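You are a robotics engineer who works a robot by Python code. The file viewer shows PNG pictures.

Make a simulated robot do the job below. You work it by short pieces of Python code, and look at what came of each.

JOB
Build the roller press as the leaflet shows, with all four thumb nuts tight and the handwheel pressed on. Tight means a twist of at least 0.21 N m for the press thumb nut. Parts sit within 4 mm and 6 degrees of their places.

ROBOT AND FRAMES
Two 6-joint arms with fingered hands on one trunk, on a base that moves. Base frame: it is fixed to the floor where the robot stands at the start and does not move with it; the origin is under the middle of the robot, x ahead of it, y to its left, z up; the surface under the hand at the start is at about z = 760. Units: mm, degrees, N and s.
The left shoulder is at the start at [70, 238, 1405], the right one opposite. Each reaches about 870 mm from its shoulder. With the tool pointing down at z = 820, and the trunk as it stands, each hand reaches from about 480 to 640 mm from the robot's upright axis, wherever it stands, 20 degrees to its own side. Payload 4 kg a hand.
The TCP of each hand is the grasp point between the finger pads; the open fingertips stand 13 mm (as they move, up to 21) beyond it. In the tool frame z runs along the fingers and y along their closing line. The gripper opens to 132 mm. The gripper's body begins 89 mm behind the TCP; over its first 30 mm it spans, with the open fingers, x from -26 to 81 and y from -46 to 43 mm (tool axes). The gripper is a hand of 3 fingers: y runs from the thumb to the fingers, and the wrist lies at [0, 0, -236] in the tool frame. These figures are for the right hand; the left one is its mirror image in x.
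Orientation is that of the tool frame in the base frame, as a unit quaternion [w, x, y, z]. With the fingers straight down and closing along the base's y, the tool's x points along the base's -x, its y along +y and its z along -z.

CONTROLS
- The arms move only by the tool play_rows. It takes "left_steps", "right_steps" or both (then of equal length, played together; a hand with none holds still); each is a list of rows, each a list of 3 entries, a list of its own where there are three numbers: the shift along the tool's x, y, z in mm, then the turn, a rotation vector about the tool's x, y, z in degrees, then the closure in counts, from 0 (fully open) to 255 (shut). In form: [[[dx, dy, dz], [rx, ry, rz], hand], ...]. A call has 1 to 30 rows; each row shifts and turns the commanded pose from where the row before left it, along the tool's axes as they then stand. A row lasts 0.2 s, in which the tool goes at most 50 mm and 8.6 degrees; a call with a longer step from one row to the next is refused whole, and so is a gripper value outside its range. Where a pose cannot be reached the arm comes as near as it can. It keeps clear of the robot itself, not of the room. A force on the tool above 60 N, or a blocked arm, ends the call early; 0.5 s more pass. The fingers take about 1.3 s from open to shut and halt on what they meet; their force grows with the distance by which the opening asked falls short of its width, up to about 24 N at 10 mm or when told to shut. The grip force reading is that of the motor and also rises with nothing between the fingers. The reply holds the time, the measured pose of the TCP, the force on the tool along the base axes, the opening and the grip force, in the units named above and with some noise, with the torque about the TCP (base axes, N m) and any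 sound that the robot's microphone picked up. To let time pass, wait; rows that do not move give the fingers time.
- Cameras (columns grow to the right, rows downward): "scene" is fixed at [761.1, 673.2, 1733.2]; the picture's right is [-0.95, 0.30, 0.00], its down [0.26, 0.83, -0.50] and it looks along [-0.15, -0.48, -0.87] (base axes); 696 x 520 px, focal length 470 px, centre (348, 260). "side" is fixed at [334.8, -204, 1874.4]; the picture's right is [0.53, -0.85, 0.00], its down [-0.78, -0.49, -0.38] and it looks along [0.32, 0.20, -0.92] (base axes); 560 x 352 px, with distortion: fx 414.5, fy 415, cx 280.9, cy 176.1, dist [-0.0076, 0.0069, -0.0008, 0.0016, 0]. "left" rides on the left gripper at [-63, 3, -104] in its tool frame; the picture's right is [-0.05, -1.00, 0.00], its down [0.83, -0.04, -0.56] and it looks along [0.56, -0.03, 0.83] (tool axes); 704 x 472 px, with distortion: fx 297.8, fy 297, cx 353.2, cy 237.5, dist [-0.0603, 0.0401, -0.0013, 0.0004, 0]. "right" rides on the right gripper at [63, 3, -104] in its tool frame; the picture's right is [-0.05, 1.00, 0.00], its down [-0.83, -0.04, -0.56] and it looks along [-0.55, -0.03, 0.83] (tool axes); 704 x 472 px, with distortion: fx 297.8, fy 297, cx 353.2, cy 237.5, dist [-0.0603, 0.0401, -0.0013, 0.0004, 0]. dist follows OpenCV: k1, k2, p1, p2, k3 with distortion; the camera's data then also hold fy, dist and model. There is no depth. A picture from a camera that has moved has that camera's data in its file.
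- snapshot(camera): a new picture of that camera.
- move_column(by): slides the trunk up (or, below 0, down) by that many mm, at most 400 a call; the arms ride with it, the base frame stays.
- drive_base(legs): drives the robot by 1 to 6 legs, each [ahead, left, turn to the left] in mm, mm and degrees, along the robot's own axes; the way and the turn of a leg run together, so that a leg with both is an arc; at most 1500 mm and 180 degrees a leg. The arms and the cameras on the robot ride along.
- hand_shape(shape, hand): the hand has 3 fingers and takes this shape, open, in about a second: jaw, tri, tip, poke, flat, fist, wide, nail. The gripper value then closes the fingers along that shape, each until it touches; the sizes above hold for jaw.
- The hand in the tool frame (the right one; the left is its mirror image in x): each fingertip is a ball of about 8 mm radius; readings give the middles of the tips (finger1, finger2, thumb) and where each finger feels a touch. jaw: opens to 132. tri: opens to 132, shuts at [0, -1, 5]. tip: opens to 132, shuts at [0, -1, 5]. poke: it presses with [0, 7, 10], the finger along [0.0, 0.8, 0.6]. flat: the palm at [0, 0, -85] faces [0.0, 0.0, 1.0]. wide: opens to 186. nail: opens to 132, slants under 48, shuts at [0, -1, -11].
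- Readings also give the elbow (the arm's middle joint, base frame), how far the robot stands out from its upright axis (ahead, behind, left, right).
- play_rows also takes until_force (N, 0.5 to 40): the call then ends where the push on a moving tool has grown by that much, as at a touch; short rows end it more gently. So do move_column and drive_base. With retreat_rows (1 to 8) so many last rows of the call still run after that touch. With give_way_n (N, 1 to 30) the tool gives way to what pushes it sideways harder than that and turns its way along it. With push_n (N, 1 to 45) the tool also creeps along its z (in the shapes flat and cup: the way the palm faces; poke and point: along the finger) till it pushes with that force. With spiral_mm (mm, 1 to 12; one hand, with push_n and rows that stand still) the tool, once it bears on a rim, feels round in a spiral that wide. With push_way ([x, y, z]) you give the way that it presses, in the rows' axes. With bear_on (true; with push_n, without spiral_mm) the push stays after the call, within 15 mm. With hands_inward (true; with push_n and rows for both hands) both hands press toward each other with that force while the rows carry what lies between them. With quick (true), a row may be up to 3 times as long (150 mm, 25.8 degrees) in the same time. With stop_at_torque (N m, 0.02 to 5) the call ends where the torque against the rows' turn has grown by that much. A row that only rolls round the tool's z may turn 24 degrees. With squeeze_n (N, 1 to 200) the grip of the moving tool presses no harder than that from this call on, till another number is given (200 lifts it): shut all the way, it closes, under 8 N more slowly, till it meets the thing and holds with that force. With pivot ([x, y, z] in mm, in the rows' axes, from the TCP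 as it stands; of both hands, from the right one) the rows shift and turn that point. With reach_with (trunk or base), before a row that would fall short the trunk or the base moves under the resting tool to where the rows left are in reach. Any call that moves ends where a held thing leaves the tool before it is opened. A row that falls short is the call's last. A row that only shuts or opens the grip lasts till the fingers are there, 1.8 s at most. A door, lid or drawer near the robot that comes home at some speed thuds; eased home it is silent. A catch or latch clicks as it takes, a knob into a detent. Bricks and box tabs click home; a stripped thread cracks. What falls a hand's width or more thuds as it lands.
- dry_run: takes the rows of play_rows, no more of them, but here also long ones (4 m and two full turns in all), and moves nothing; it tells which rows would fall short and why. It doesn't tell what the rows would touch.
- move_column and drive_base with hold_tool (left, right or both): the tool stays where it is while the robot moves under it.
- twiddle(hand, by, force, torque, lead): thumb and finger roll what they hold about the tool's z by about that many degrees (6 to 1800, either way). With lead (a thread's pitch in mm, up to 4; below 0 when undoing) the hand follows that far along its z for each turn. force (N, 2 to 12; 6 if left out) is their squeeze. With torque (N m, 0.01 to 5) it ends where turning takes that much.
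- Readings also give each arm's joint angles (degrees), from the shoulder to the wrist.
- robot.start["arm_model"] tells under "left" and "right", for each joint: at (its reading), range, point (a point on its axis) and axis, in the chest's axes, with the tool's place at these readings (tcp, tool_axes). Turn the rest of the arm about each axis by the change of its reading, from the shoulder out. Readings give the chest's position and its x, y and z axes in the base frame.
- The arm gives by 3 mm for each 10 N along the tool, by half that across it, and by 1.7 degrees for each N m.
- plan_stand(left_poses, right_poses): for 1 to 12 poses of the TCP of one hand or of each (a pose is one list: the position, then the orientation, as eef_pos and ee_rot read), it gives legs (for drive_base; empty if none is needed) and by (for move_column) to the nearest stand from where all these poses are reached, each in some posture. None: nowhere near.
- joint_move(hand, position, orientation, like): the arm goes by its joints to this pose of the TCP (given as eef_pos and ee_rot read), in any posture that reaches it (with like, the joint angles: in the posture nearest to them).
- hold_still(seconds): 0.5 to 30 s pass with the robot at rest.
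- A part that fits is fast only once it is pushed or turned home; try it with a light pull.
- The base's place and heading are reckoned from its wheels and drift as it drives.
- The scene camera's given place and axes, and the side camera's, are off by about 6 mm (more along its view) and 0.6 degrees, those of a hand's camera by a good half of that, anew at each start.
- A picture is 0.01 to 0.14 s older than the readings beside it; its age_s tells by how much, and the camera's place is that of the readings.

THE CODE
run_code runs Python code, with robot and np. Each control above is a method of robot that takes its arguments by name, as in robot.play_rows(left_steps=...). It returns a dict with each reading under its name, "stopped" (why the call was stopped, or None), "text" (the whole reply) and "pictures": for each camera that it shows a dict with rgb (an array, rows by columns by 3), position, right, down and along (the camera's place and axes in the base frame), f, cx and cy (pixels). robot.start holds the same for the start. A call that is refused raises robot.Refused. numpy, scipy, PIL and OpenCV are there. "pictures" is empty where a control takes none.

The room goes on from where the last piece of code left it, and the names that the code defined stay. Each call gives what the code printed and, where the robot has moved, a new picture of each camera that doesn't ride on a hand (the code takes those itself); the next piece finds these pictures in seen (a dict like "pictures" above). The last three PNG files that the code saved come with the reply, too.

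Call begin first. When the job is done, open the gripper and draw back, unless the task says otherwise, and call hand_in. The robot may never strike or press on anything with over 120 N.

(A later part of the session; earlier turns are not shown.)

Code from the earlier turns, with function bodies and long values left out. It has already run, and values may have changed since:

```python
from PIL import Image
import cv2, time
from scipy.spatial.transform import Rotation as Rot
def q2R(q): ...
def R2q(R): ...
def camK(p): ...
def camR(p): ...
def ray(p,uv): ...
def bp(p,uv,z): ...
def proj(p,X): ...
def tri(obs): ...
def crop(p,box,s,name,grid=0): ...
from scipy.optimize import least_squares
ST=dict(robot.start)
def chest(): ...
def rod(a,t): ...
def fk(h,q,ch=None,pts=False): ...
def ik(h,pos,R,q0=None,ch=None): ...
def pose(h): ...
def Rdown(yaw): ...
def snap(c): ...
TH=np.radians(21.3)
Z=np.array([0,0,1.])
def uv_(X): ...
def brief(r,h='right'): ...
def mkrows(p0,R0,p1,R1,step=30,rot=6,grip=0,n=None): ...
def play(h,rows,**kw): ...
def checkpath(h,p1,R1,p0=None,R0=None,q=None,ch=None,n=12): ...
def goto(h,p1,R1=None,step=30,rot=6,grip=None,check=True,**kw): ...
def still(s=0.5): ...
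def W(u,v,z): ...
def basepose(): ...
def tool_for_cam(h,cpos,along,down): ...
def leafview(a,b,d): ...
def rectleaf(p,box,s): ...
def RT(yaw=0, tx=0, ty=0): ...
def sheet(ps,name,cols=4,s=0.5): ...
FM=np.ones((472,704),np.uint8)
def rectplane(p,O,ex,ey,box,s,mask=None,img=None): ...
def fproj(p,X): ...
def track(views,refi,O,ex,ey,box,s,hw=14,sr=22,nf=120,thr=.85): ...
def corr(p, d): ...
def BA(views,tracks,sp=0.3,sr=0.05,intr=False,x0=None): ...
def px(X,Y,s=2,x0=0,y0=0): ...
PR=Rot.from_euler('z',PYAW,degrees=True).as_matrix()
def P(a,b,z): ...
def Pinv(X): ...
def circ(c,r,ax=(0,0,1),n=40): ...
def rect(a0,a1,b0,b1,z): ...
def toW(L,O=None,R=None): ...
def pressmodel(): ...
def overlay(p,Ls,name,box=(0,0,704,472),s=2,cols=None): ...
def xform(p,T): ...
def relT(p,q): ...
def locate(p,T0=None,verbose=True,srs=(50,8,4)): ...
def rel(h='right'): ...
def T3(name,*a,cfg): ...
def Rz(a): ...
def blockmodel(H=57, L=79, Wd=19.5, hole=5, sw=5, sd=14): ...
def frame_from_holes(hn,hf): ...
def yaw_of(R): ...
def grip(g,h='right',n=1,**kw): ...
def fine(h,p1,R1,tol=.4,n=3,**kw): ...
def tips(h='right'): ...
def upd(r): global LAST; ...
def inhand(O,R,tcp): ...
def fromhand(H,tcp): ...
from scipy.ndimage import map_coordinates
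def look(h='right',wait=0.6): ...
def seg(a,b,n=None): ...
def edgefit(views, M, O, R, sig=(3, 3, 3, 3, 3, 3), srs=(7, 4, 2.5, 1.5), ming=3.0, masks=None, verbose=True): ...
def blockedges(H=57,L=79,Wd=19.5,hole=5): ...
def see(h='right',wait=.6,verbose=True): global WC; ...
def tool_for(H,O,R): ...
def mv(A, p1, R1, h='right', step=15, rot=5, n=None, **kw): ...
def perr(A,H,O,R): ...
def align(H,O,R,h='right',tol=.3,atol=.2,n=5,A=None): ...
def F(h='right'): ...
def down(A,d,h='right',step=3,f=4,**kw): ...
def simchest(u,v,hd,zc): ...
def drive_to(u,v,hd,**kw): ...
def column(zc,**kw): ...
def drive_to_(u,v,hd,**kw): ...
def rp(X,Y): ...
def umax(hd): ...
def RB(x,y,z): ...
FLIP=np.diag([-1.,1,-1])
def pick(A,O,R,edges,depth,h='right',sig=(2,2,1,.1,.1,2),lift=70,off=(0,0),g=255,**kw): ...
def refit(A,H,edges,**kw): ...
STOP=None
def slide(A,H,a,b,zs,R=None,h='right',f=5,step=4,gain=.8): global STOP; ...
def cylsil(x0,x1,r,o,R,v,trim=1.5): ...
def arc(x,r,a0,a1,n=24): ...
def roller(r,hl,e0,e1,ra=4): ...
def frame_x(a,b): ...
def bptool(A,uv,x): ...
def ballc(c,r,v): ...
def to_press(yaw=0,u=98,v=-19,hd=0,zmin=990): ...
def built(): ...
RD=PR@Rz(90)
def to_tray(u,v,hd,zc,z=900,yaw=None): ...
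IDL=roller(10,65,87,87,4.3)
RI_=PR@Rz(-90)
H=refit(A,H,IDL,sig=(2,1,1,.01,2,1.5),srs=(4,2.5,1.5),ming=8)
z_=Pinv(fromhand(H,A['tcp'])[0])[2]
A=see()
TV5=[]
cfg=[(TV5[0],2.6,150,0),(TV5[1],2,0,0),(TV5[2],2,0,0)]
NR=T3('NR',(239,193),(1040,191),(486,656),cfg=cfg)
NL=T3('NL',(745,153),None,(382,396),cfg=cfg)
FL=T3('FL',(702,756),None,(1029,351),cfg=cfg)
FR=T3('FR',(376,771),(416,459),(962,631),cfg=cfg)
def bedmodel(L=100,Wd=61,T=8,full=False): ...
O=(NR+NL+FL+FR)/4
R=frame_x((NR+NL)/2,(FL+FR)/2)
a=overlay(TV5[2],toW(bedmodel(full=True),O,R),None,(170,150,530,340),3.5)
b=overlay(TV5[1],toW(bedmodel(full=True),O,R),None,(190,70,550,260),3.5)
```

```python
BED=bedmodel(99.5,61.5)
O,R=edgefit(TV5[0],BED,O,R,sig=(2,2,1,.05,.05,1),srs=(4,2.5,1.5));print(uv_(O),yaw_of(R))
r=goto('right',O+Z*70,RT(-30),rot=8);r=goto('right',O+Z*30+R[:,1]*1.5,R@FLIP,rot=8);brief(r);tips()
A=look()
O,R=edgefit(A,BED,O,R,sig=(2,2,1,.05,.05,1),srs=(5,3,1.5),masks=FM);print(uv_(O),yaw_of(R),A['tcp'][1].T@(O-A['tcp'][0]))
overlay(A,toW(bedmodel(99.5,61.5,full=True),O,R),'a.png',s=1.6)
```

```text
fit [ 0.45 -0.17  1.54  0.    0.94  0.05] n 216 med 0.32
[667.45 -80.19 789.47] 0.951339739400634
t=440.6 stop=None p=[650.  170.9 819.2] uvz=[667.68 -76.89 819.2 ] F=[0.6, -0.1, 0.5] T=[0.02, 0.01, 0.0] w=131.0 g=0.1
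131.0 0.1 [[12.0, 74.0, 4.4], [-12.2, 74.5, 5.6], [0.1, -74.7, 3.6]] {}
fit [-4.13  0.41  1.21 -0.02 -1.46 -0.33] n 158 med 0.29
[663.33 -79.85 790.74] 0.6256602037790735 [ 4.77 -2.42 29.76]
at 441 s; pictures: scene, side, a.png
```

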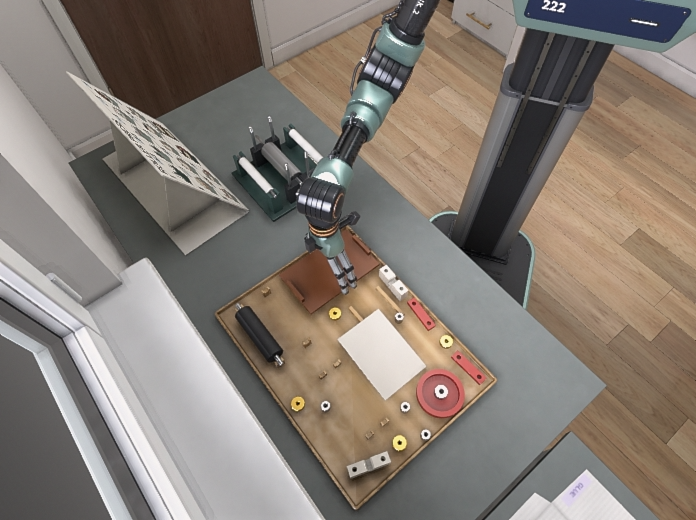

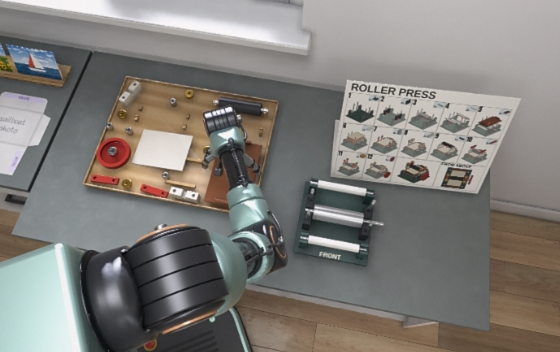

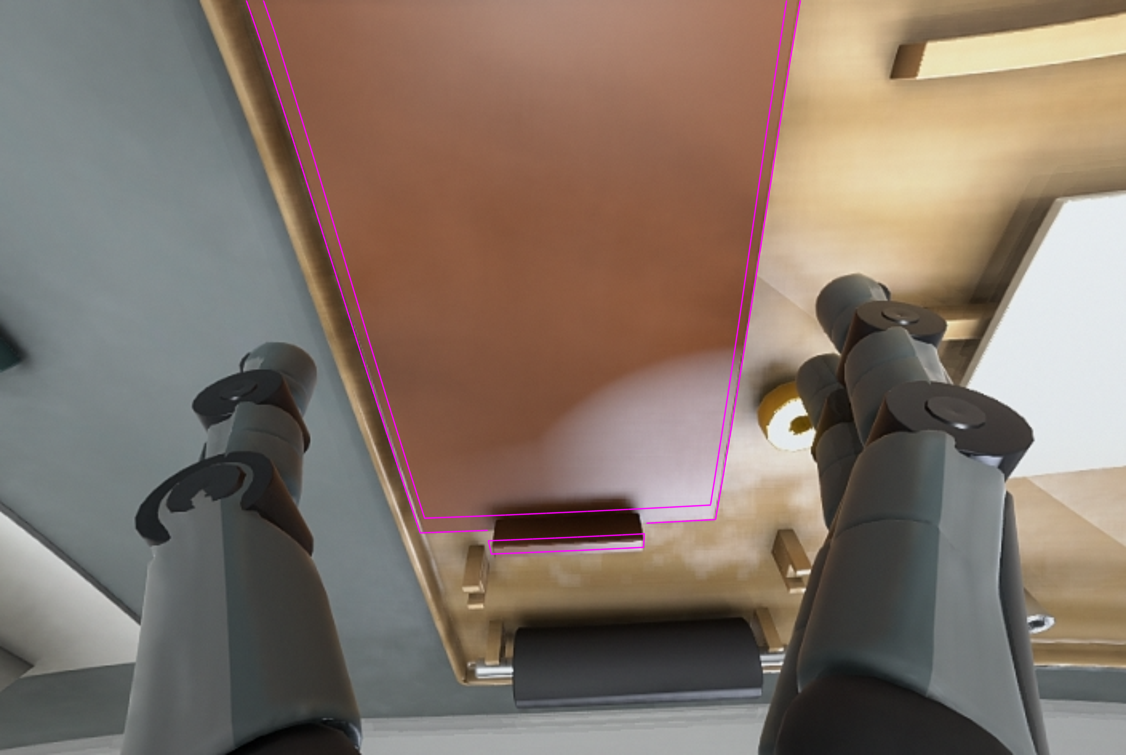

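```python
import inspect
def edgefit(views,M,O,R,sig=(3,3,3,3,3,3),srs=(7,4,2.5,1.5),ming=3.,masks=None,verbose=True):
    global FITQ
    if isinstance(views,dict): views=[views]
    IM=[cv2.GaussianBlur(v['rgb'].astype(np.float32),(0,0),.7) for v in views]
    x=np.zeros(6);sig=np.array(sig,float)
    def PO_(x): return O+R@x[:3],R@Rot.from_rotvec(np.radians(x[3:])).as_matrix()
    for sr in srs:
        o,r_=PO_(x);D=[]
        for vi,v in enumerate(views):
            Xs=[];Ns=[]
            for l in (M(o,r_,v) if callable(M) else M):
                uv=fproj(v,o+l@r_.T);t=np.gradient(uv,axis=0);t/=np.linalg.norm(t,axis=1)[:,None]+1e-9
                Xs.append(l);Ns.append(np.c_[-t[:,1],t[:,0]])
            Xs=np.concatenate(Xs);Ns=np.concatenate(Ns);uv=fproj(v,o+Xs@r_.T)
            ss=np.arange(-sr-.5,sr+.51,.25);pp=uv[:,None]+ss[None,:,None]*Ns[:,None]
            pr=np.stack([map_coordinates(IM[vi][...,c],[pp[...,1],pp[...,0]],order=1,mode='nearest') for c in range(3)],-1)
            g=np.linalg.norm(pr[:,4:]-pr[:,:-4],axis=-1)/np.sqrt(3);s2=ss[2:-2]
            k=(g*np.exp(-.5*(s2/(sr*1.0))**2)).argmax(1)
            for _ in range(3):
                i=np.arange(len(k));kk=np.clip(k,1,len(s2)-2);k=kk+np.argmax(np.stack([g[i,kk-1],g[i,kk],g[i,kk+1]],1),1)-1
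            ok=(g[np.arange(len(k)),k]>ming)&(k>0)&(k<len(s2)-1)&(uv[:,0]>3)&(uv[:,0]<700)&(uv[:,1]>3)&(uv[:,1]<468)
            if masks is not None: ok&=masks[np.clip(uv[:,1],0,471).astype(int),np.clip(uv[:,0],0,703).astype(int)]>0
            D.append((v,Xs[ok],Ns[ok],(uv+s2[k][:,None]*Ns)[ok]))
        def res(x):
            o,r_=PO_(x);return np.concatenate([((fproj(v,o+X@r_.T)-t)*N).sum(1) for v,X,N,t in D if len(X)])
        def f(x):
            e=res(x)/max(.5,sr/4);return np.r_[np.sign(e)*np.sqrt(np.log1p(e*e))*.5,x/sig]
        x=least_squares(f,x).x
    FITQ=(len(res(x)),float(np.median(np.abs(res(x)))))
    if verbose: print('fit',x,'n',FITQ[0],'med',round(FITQ[1],2))
    return PO_(x)
R=Rz(np.degrees(TH)+.8);O=W(667.3,-80,788.5)
for wd in (61,61.5,62,62.5):
    for v in (TV5[0],A):
        o,r_=edgefit(v,bedmodel(99.5,wd),O,R,sig=(2,2,2,.03,.03,1),srs=(4,2.5,1.5),masks=FM,verbose=False);print(wd,uv_(o),round(yaw_of(r_),2),FITQ)
```

```text
61 [667.42 -80.07 791.75] 0.94 (184, 0.28005412051051065)
61 [663.85 -79.85 791.5 ] 0.5 (154, 0.3948037419115813)
61.5 [667.52 -80.15 789.8 ] 0.96 (201, 0.3417654124872643)
61.5 [665.11 -79.94 790.41] 0.47 (156, 0.34709714910944867)
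62 [667.6  -80.22 788.07] 0.96 (216, 0.27488449678315674)
62 [666.43 -79.97 789.3 ] 0.49 (157, 0.3734266216512709)
62.5 [667.75 -80.29 787.12] 0.97 (215, 0.25175988647507613)
62.5 [667.52 -79.99 788.36] 0.48 (157, 0.4739528367509609)
at 441 s; pictures: none, as the robot has not moved
```

```python
BED=bedmodel(99.7,62.2)
O,R=edgefit(A,BED,O,R,sig=(1,2,2,.03,.03,1),srs=(4,2.5,1.5),masks=FM)
r=mv(A,O+Z*15+R[:,1]*.5,R@FLIP,step=4,until_force=4);A=look()
O,R=edgefit(A,BED,O,R,sig=(1,2,2,.03,.03,1),srs=(4,2.5,1.5),masks=FM);print(A['tcp'][1].T@(O-A['tcp'][0]))
r=mv(A,O+Z*5+R[:,1]*.5,R@FLIP,step=2,until_force=3);brief(r);A=look()
O,R=edgefit(A,BED,O,R,sig=(1,2,2,.03,.03,1),srs=(4,2.5,1.5),masks=FM);print(A['tcp'][1].T@(O-A['tcp'][0]))
r=mv(A,O+Z*.2+R[:,1]*.5,R@FLIP,step=1.5,until_force=3);brief(r);A=look()
O,R=edgefit(A,BED,O,R,sig=(1,2,2,.03,.03,1),srs=(4,2.5,1.5),masks=FM);print(A['tcp'][1].T@(O-A['tcp'][0]),F())
overlay(A,toW(bedmodel(99.7,62.2,full=True),O,R),'a.png',s=1.6)
```

```text
fit [-0.6   0.02  0.44 -0.01 -0.01 -0.31] n 157 med 0.34
fit [ 0.6  -0.97  0.28 -0.   -0.01  0.14] n 158 med 0.27
[ 0.16 -0.39 16.38]
t=444.8 stop=None p=[651.  167.7 791.4] uvz=[667.45 -80.23 791.4 ] F=[-0.1, -0.3, 0.3] T=[-0.04, -0.02, -0.01] w=131.0 g=0.0
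fit [-0.88  1.27 -0.85 -0.    0.01  0.12] n 141 med 0.26
[ 0.2  -0.1   4.69]
t=446.8 stop=None p=[649.  166.1 787.8] uvz=[665.  -81.  787.8] F=[-0.8, 0.6, 0.5] T=[-0.1, -0.06, -0.02] w=131.2 g=0.2
   right_touch [None, None, [0.9, -76.3, 12.1]]
fit [ 1.13 -1.02 -0.15 -0.01  0.    0.  ] n 140 med 0.25
[-1.5  -0.47  0.58] [-0.06  0.15  0.97]
at 447 s; pictures: scene, side, a.png
```

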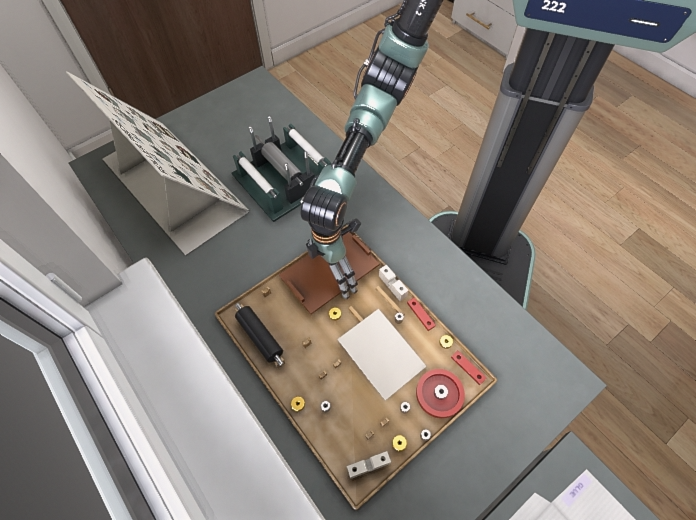

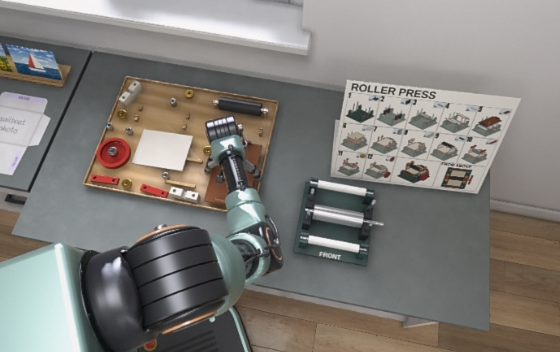

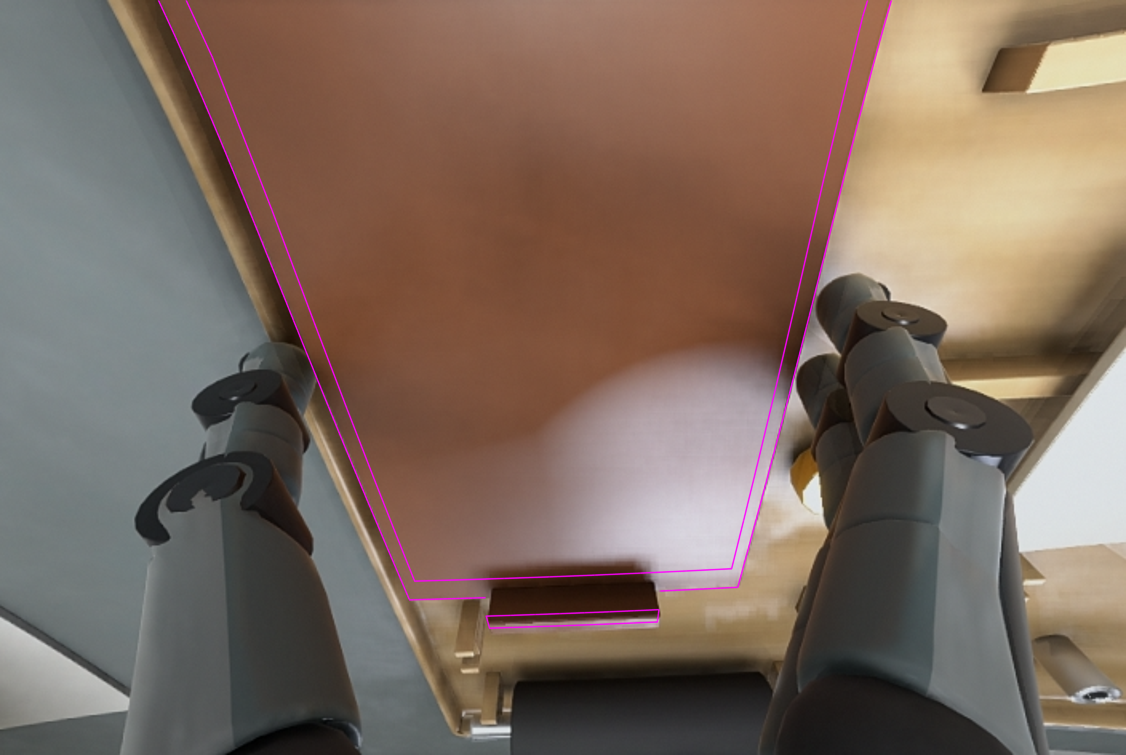

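```python
r=grip(255,n=3);tips();print(F())
A=look();H=inhand(O,R,A['tcp']);H=refit(A,H,BED,sig=(1,2,1,1,1,1),srs=(4,2.5,1.5),masks=FM)
p,Rt=A['tcp'];r=mv(A,p+Z*12,Rt,step=2);A=look();tips();print(F())
H=refit(A,H,BED,sig=(.5,2,1,1,3,1),srs=(6,4,2.5,1.5),masks=FM)
overlay(A,toW(bedmodel(99.7,62.2,full=True),*fromhand(H,A['tcp'])),'a.png',s=1.3)
```

```text
118.7 24.1 [[12.2, 67.1, 5.6], [-11.5, 67.6, 6.3], [-0.7, -68.9, 4.1]] {'right_touch': [[12.5, 61.7, 5.1], [-11.8, 61.8, 3.8], [-0.1, -64.1, 1.8]]}
[ 0.18 -0.28  0.95]
fit [ 0.42 -0.44 -0.08 -0.3   0.07 -0.02] n 136 med 0.24
  H [-1.99 -0.66  0.56] [ 0.36 -0.02  0.04]
118.5 24.5 [[12.2, 67.1, 5.6], [-11.5, 67.6, 6.3], [-0.7, -68.9, 4.1]] {'right_touch': [[12.0, 62.2, 4.0], [-11.5, 61.7, 3.8], [0.4, -63.0, 1.9]]}
[ 0.04  0.1  -2.63]
fit [ 0.27  0.18 -0.3   0.13  0.14  0.07] n 139 med 0.24
  H [-2.27 -0.48  0.86] [ 0.24  0.13 -0.03]
at 451 s; pictures: scene, side, a.png
```

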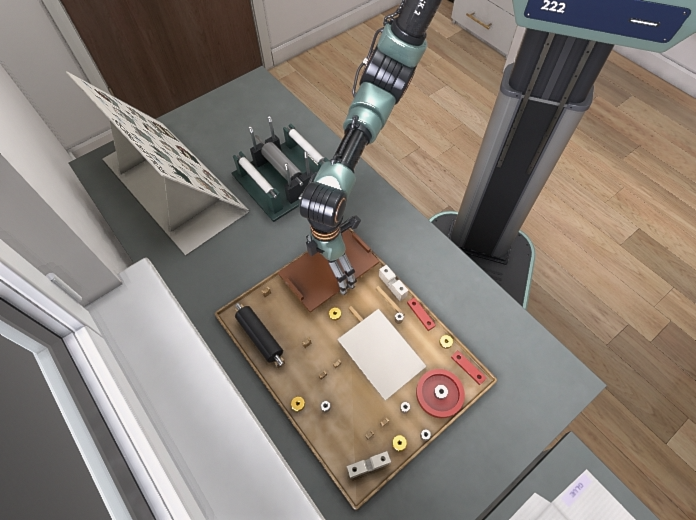

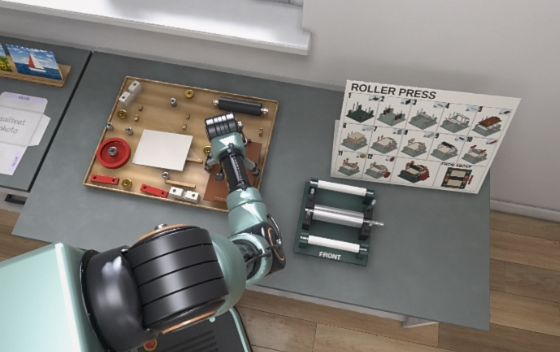

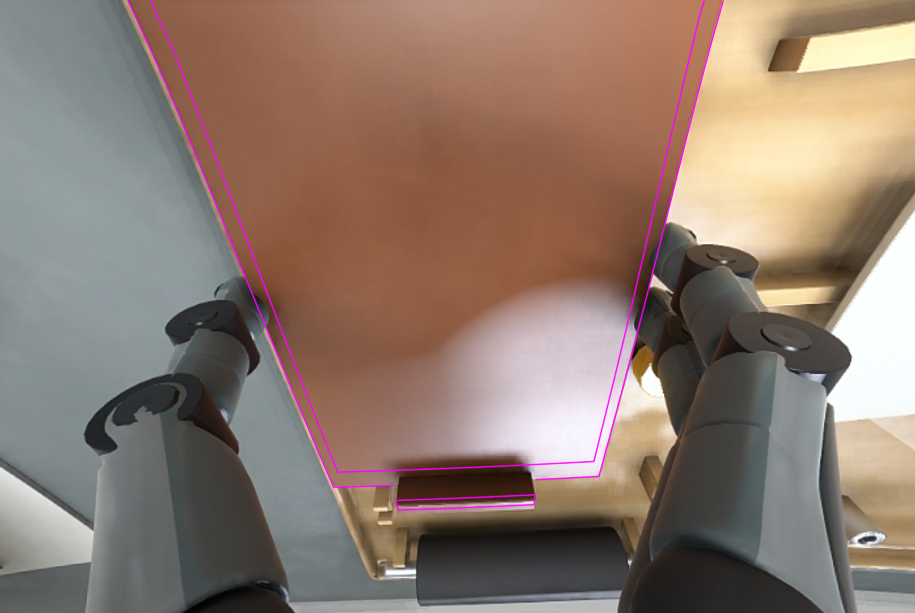

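```python
r=mv(A,A['tcp'][0]+Z*110,A['tcp'][1],step=10);brief(r)
to_press(yaw=0)
A=see();H=refit(A,H,BED,sig=(.5,2,1,1,3,1),srs=(6,4,2.5,1.5),masks=FM)
r=mv(A,*tool_for(H,P(0,0,165),PR),step=10);A=see()
H=refit(A,H,BED,sig=(.5,2,1,1,3,1),srs=(4,2.5,1.5),masks=FM);print(perr(A,H,P(0,0,165),PR))
overlay(A,built()+toW(bedmodel(99.7,62.2,full=True),*fromhand(H,A['tcp'])),'a.png',s=1.6)
```

```text
t=453.9 stop=None p=[649.8 168.1 910.7] uvz=[666.48 -79.42 910.7 ] F=[-0.4, -0.2, -2.4] T=[-0.01, -0.01, -0.02] w=118.5 g=24.0
   right_touch [[11.7, 61.8, 4.1], [-11.7, 61.9, 4.1], [0.5, -63.4, 2.4]]
base [ 98.49 -19.94   0.  ] -0.6 None
t=460.7 stop=None p=[ 678.8 -171.9  989.5] uvz=[ 569.99 -406.73  989.5 ] F=[0.6, -0.5, -3.1] T=[0.01, -0.02, 0.03] w=118.4 g=24.3
   right_touch [[11.8, 61.6, 4.0], [-12.8, 61.3, 3.9], [0.0, -63.1, 1.9]]
[12.2, 24.8, 0.0, 89.1, 25.1, -101.4, -90.7]
locate n 52 med 0.05 shift at tcp [-0.5  -2.79  0.68] rot [ 0.05  0.05 -0.13]
fit [-0.15 -0.14  0.04  0.26 -0.01  0.08] n 139 med 0.24
  H [-2.12 -0.62  0.82] [-0.02  0.11 -0.11]
locate n 48 med 0.04 shift at tcp [-0.83 -2.91  0.54] rot [ 0.03  0.04 -0.07]
fit [-0.03 -0.04 -0.02  0.06  0.01 -0.  ] n 133 med 0.23
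  H [-2.09 -0.66  0.85] [-0.08  0.13 -0.11]
(array([-2.09, -2.29, -0.26]), array([ 0.09,  0.13, -0.19]))
at 464 s; pictures: scene, side, a.png
```

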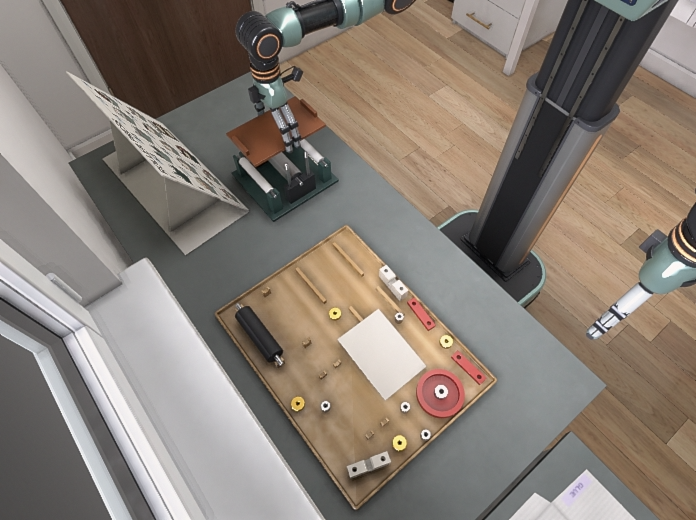

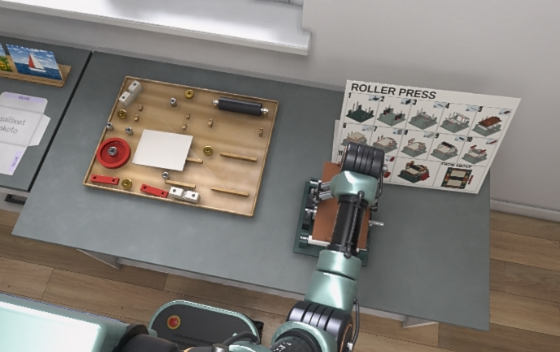

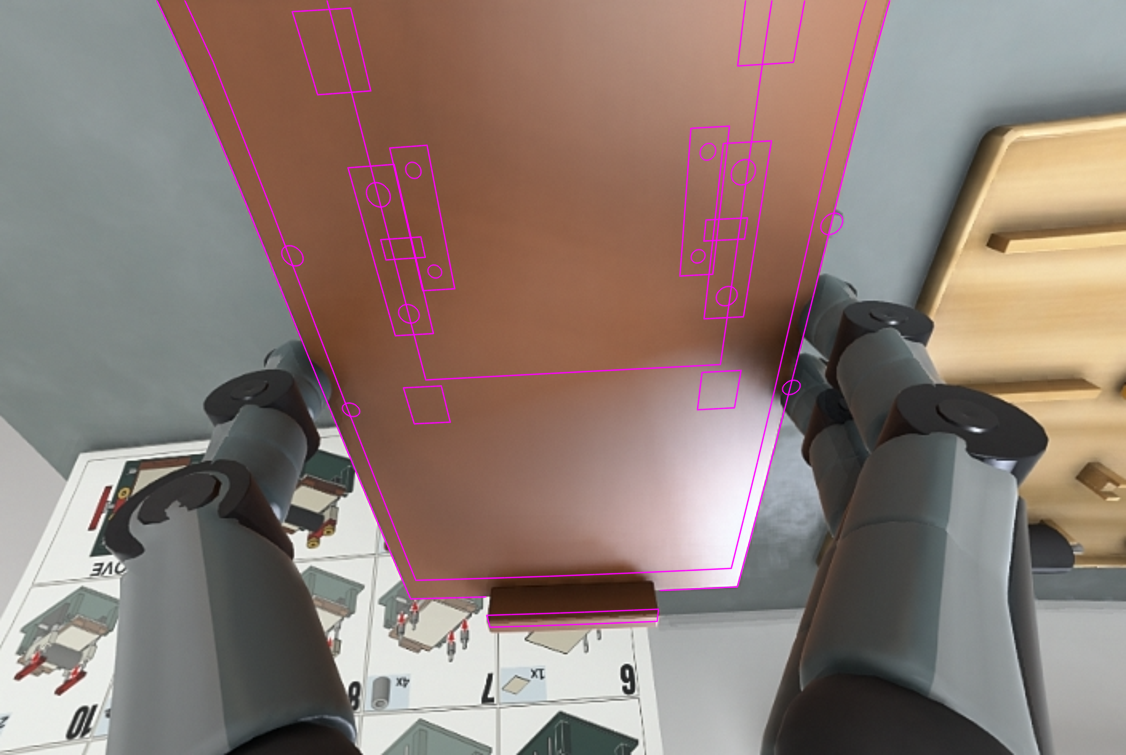

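```python
A=slide(A,H,0,0,[152,135,115,95,80],f=3.5,step=3,gain=1)
if not STOP: A=slide(A,H,0,0,[72],f=2.5,step=1.2,gain=1)
tips()
H2=refit(A,H,BED,sig=(.5,2,1,1,3,1),srs=(4,2.5,1.5),masks=FM);print(perr(A,H2,P(0,0,75),PR))
overlay(A,built()+toW(bedmodel(99.7,62.2,full=True),*fromhand(H2,A['tcp'])),'a.png',s=1.6)
```

```text
z 152  F [ 0.05 -0.15 -2.28] err [0.91 2.15 0.91] [-0.25 -0.17  0.31]
z 135  F [ 0.42 -0.22 -3.06] err [ 0.59 -1.27 -0.45] [ 0.12 -0.23 -0.18]
z 115  F [ 0.    0.03 -3.02] err [-0.2   1.76 -0.05] [ 0.09 -0.1   0.27]
z 95  F [ 0.05  0.17 -2.9 ] err [ 0.16 -0.38 -0.87] [ 0.1   0.09 -0.2 ]
z 80  F [ 0.14 -0.32 -3.  ] err [ 0.29 -0.19  0.41] [ 0.08  0.11 -0.21]
z 72 STOP [-0.54 -1.08 -1.5 ] F [-0.21 -0.01 -1.41] err [ 0.   -0.33  3.94] [-0.08  0.21  0.29]
118.4 24.3 [[12.2, 67.1, 5.6], [-11.5, 67.6, 6.3], [-0.7, -68.9, 4.1]] {'right_touch': [[11.6, 61.3, 3.5], [-12.4, 62.2, 4.4], [-0.6, -64.3, 1.9]]}
fit [-0.16 -0.06  0.1  -0.09 -0.09 -0.08] n 140 med 0.25
  H [-1.93 -0.72  0.75] [ 0.01  0.04 -0.03]
(array([-0.16, -0.39,  1.04]), array([-0.17,  0.13,  0.21]))
at 478 s; pictures: scene, side, a.png
```

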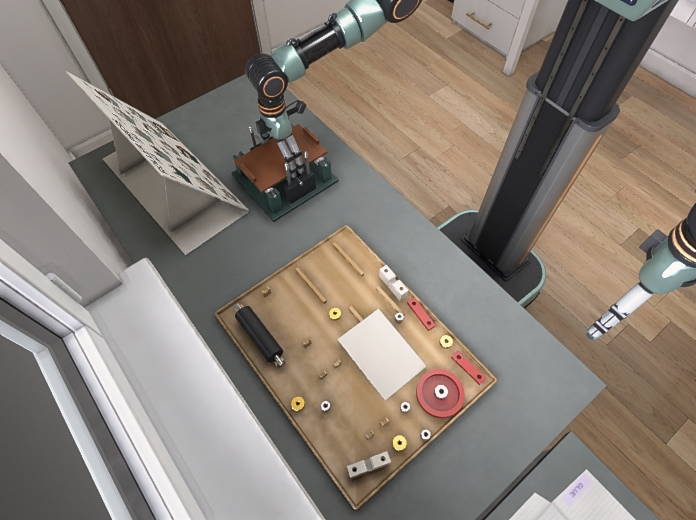

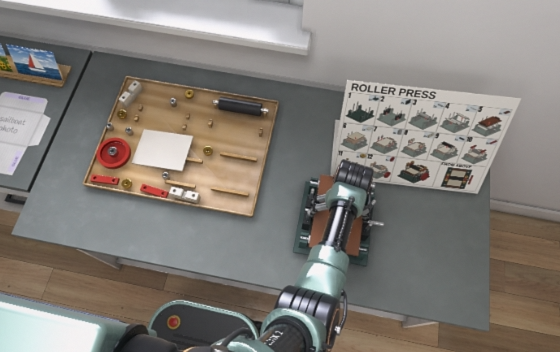

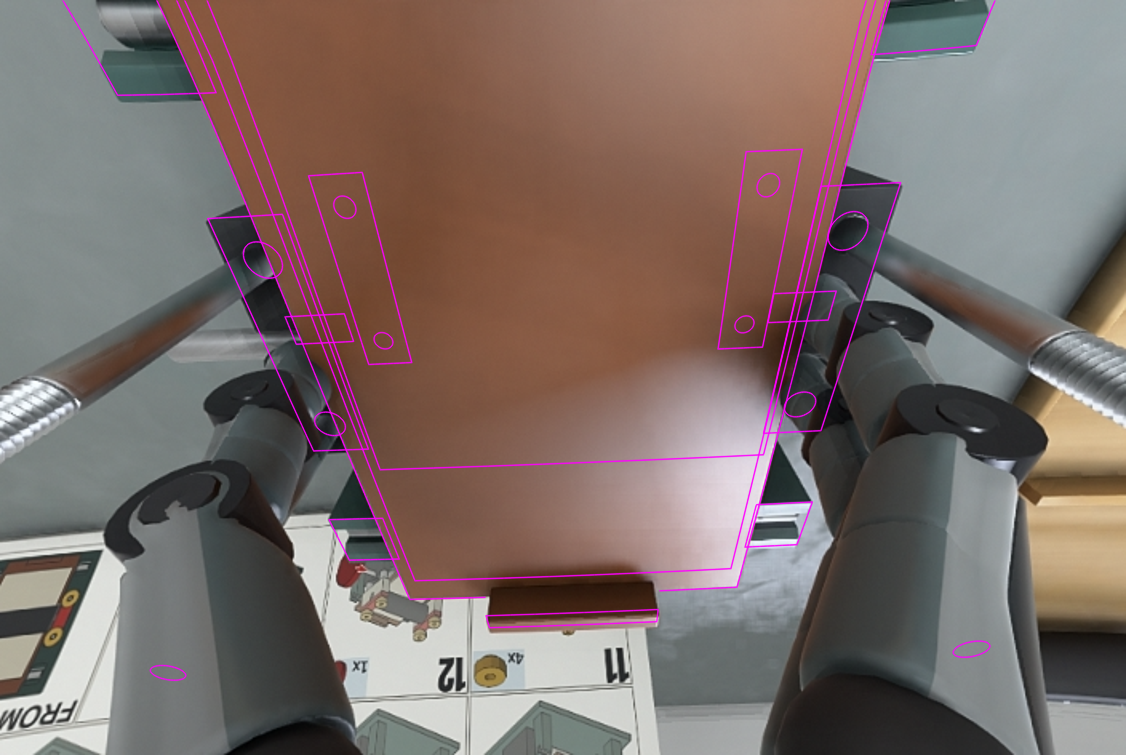

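```python
r=grip(0,n=3);tips();print(F())
A=see();print(Pinv(A['tcp'][0]))
r=mv(A,P(-.5,0.3,100),A['tcp'][1],step=4,until_force=3);brief(r);A=see();print(Pinv(A['tcp'][0]))
if not r['stopped']:
    r=mv(A,P(0,0,160),A['tcp'][1],step=5,until_force=3);brief(r)
if not r['stopped']:
    r=goto('right',P(-40,0,215),RT(0));A=see()
    o,r_=edgefit(A,BED,P(0,0,75.5),PR,sig=(3,2,1,.1,.1,1),srs=(5,3,1.5),masks=FM);print(Pinv(o),yaw_of(r_))
    overlay(A,built()+toW(bedmodel(99.7,62.2,full=True),P(0,0,75.5),PR),'a.png',(130,0,580,330),2.2)
```

```text
130.9 0.0 [[12.3, 73.5, 4.1], [-12.1, 74.4, 5.3], [-0.2, -74.4, 3.7]] {}
[ 0.25 -0.18 -0.67]
locate n 21 med 0.04 shift at tcp [-0.19 -2.81  0.55] rot [ 0.03  0.01 -0.06]
[-2.11  0.54 77.22]
t=482.0 stop=None p=[ 685.6 -150.9  872.2] uvz=[ 583.95 -389.64  872.2 ] F=[0.0, -0.2, 0.1] T=[-0.01, -0.02, -0.01] w=130.9 g=0.0
locate n 35 med 0.05 shift at tcp [-0.76 -2.34  0.52] rot [ 0.04  0.03 -0.11]
[-0.57  0.62 99.45]
t=485.6 stop=None p=[ 686.1 -152.   932.3] uvz=[ 584.02 -390.84  932.3 ] F=[0.4, -0.2, 0.3] T=[0.03, -0.01, 0.02] w=130.9 g=0.1
locate n 101 med 0.04 shift at tcp [ 0.66 -1.35 -0.51] rot [-0.01 -0.08 -0.07]
fit [ 0.21 -0.52  0.02  0.01  0.04  0.28] n 213 med 0.26
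[ 0.21 -0.52 75.52] 0.7310030335613256
at 487 s; pictures: scene, side, a.png
```

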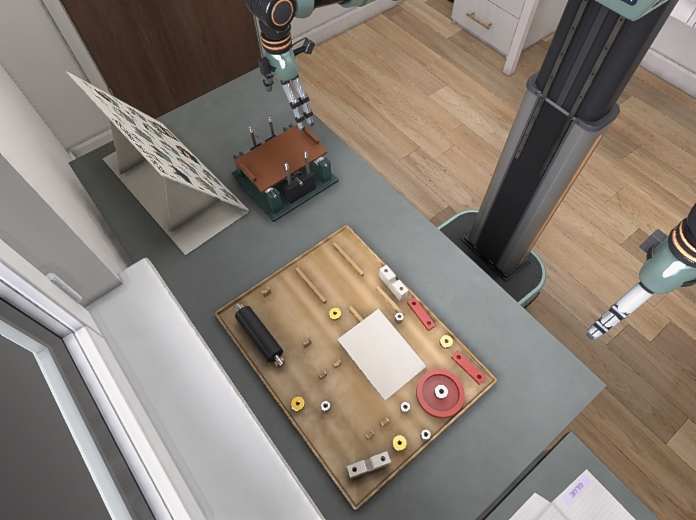

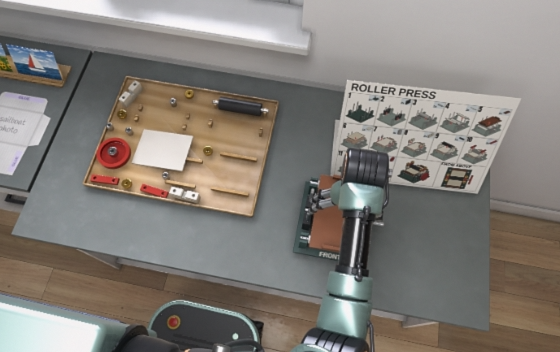

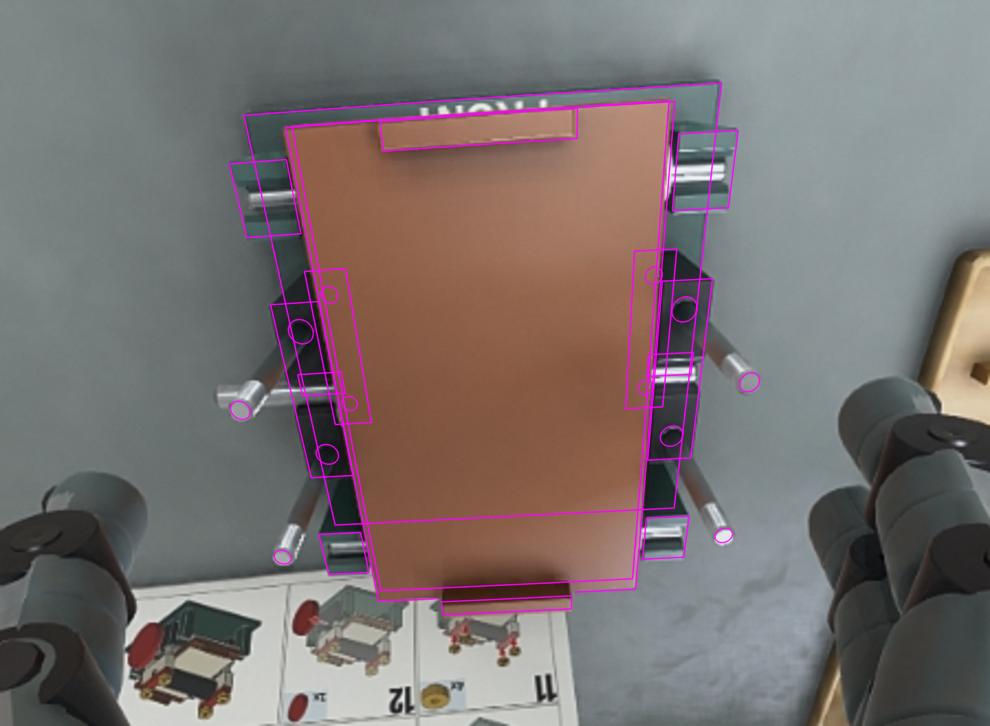

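```python
to_tray(98,70,45,1400,z=900,yaw=0)
TV6=[]
for u,v,z,y in [(650,145,870,0),(697,80,850,80),(697,215,860,-90)]:
    r=goto('right',W(u,v,z),RT(y),rot=8)
    if r['stopped']: brief(r);break
    TV6.append(look());print(ST['right_joint angles'])
crop(TV6[0],(150,50,550,300),3,'a.png',20);crop(TV6[1],(150,50,550,320),3,'b.png',20);crop(TV6[2],(150,50,550,320),3,'c.png',20)
```

```text
base [97.93 72.8   0.  ] 46.2 None
t=494.2 stop=None p=[604.4 398.8 920.2] uvz=[707.98 152.01 920.2 ] F=[0.2, 0.6, 1.0] T=[0.02, 0.04, 0.02] w=130.9 g=0.0
[13.2, 24.1, 0.0, 87.9, 23.9, -101.3, -45.6]
[3.7, 19.5, 0.0, 92.6, 19.5, -96.1, -43.3]
[1.6, 30.3, 0.0, 85.7, 30.5, -87.6, -126.2]
[19.5, 12.6, 0.0, 72.4, 11.8, -92.2, 41.7]
at 505 s; pictures: scene, side, a.png, b.png, c.png
```

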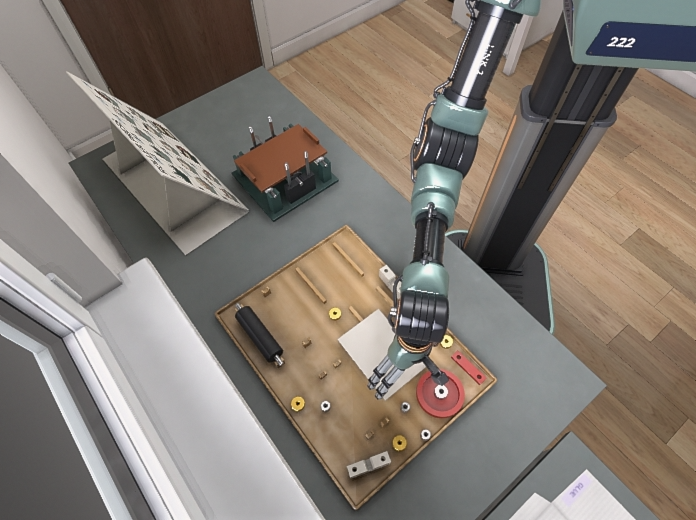

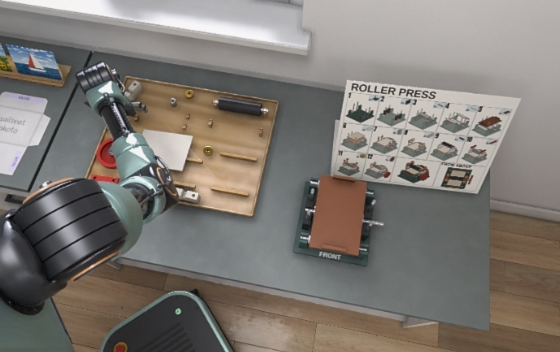

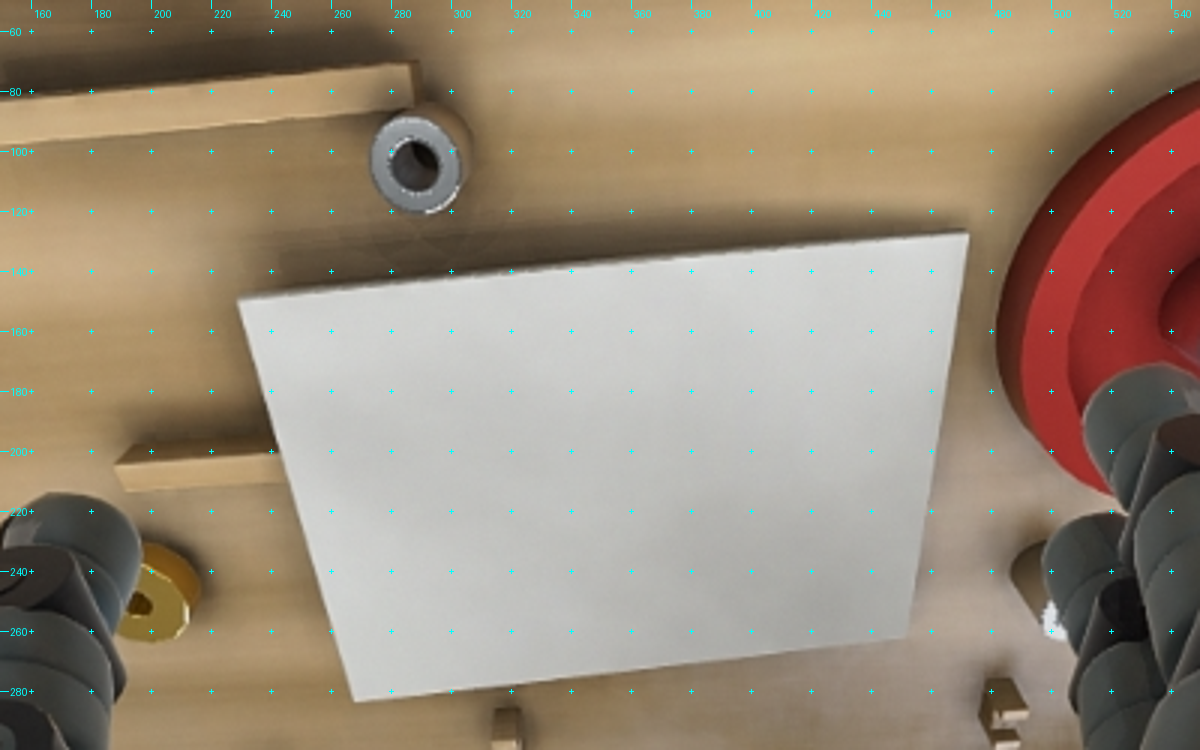

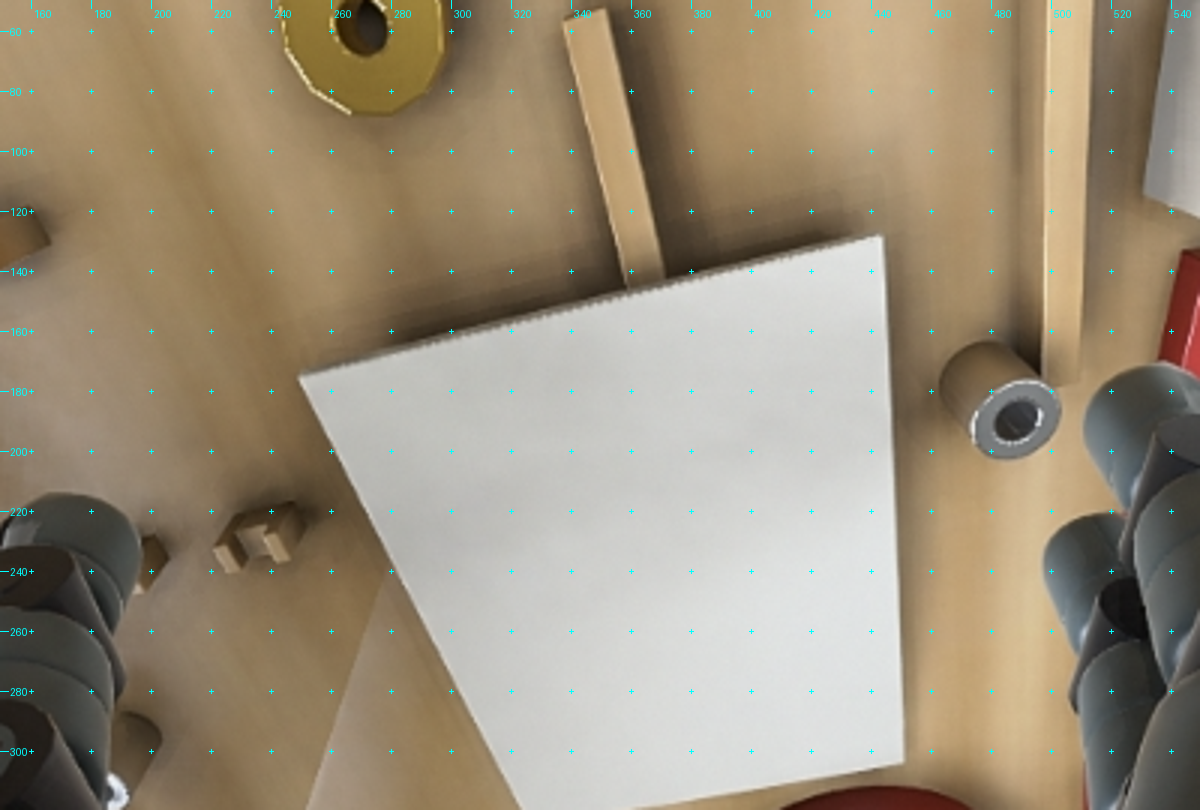

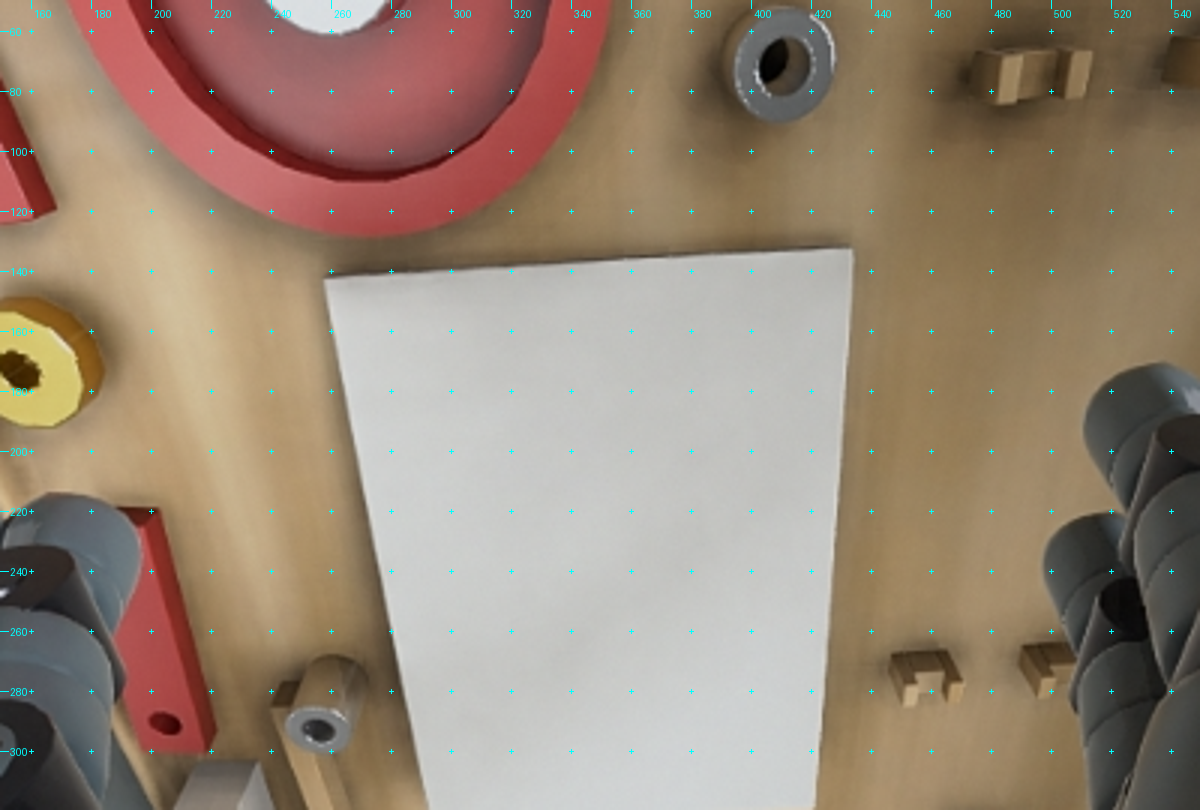

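```python
cfg=[(v,3,150,50) for v in TV6]
NR=T3('NR',(238,300),(883,237),None,cfg=cfg);NL=T3('NL',(969,234),(904,763),(324,280),cfg=cfg)
FL=T3('FL',(907,637),None,(853,249),cfg=cfg);FR=T3('FR',(355,701),(299,378),None,cfg=cfg)
print([np.linalg.norm(a-b).round(1) for a,b in[(NR,NL),(NL,FL),(FL,FR),(FR,NR)]])
T3('sp1 top',(415,165),(1017,419),(318,729),cfg=cfg);T3('strip2 end',(115,464),(608,9),None,cfg=cfg)
def sheetmodel(L=79,Wd=56.5,T=0):
    M=[seg((-L,-Wd,0),(-L,Wd,0),40),seg((L,-Wd,0),(L,Wd,0),40),seg((-L,-Wd,0),(L,-Wd,0),70),seg((-L,Wd,0),(L,Wd,0),70)]
    if T: M.append(rect(-L,L,-Wd,Wd,-T))
    return M
O=(NR+NL+FL+FR)/4;R=frame_x((NL+FL)/2,(NR+FR)/2)
for L_,wd in [(78,56),(79,56.5),(79,57),(80,57),(80,58)]:
    o,r_=edgefit(TV6,sheetmodel(L_,wd),O,R,sig=(2,2,2,1,1,1),srs=(4,2.5,1.5),masks=FM,verbose=False,ming=8);print(L_,wd,uv_(o),round(yaw_of(r_),2),np.degrees(np.arcsin(r_[2,:2])),FITQ)
ims=[]
for v in TV6[:2]:
    o,r_=edgefit(v,sheetmodel(79,57),O,R,sig=(2,2,2,1,1,1),srs=(4,2.5,1.5),masks=FM,ming=8)
    ims.append(overlay(v,toW([rect(-79,79,-57,57,-3)],o,r_),None,(220,115,460,185),5.5))
Image.fromarray(np.vstack(ims)).save('a.png')
```

```text
NR [639.32  68.42 786.75] [0.17, 0.19]
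NL [638.51 226.59 769.54] [0.41, 0.92, 1.2]
FL [753.54 227.66 768.42] [0.34, 0.46]
FR [753.    69.37 786.6 ] [0.24, 0.35]
[np.float64(159.1), np.float64(115.0), np.float64(159.3), np.float64(113.7)]
sp1 top [615.35 110.48 787.26] [0.36, 1.04, 0.81]
strip2 end [679.83  22.88 778.25] [0.14, 0.2]
78 56 [694.68 146.34 779.73] -89.37 [5.13 0.92] (451, 0.4199109135324251)
79 56.5 [695.22 147.33 779.03] -89.44 [5.55 0.59] (519, 0.3593108003513157)
79 57 [695.57 147.37 778.79] -89.4 [ 5.56 -0.03] (496, 0.23667926252544558)
80 57 [695.71 148.09 778.1 ] -89.51 [6.02 0.22] (573, 0.3074725023629343)
80 58 [696.58 147.79 777.31] -89.61 [ 6.09 -1.05] (565, 0.3648586275470788)
fit [ 0.58 -0.84  1.4  -0.33  0.41  0.42] n 213 med 0.25
fit [ 0.87 -0.52  1.05  0.1   0.75  0.49] n 220 med 0.24
at 505 s; pictures: a.png
```

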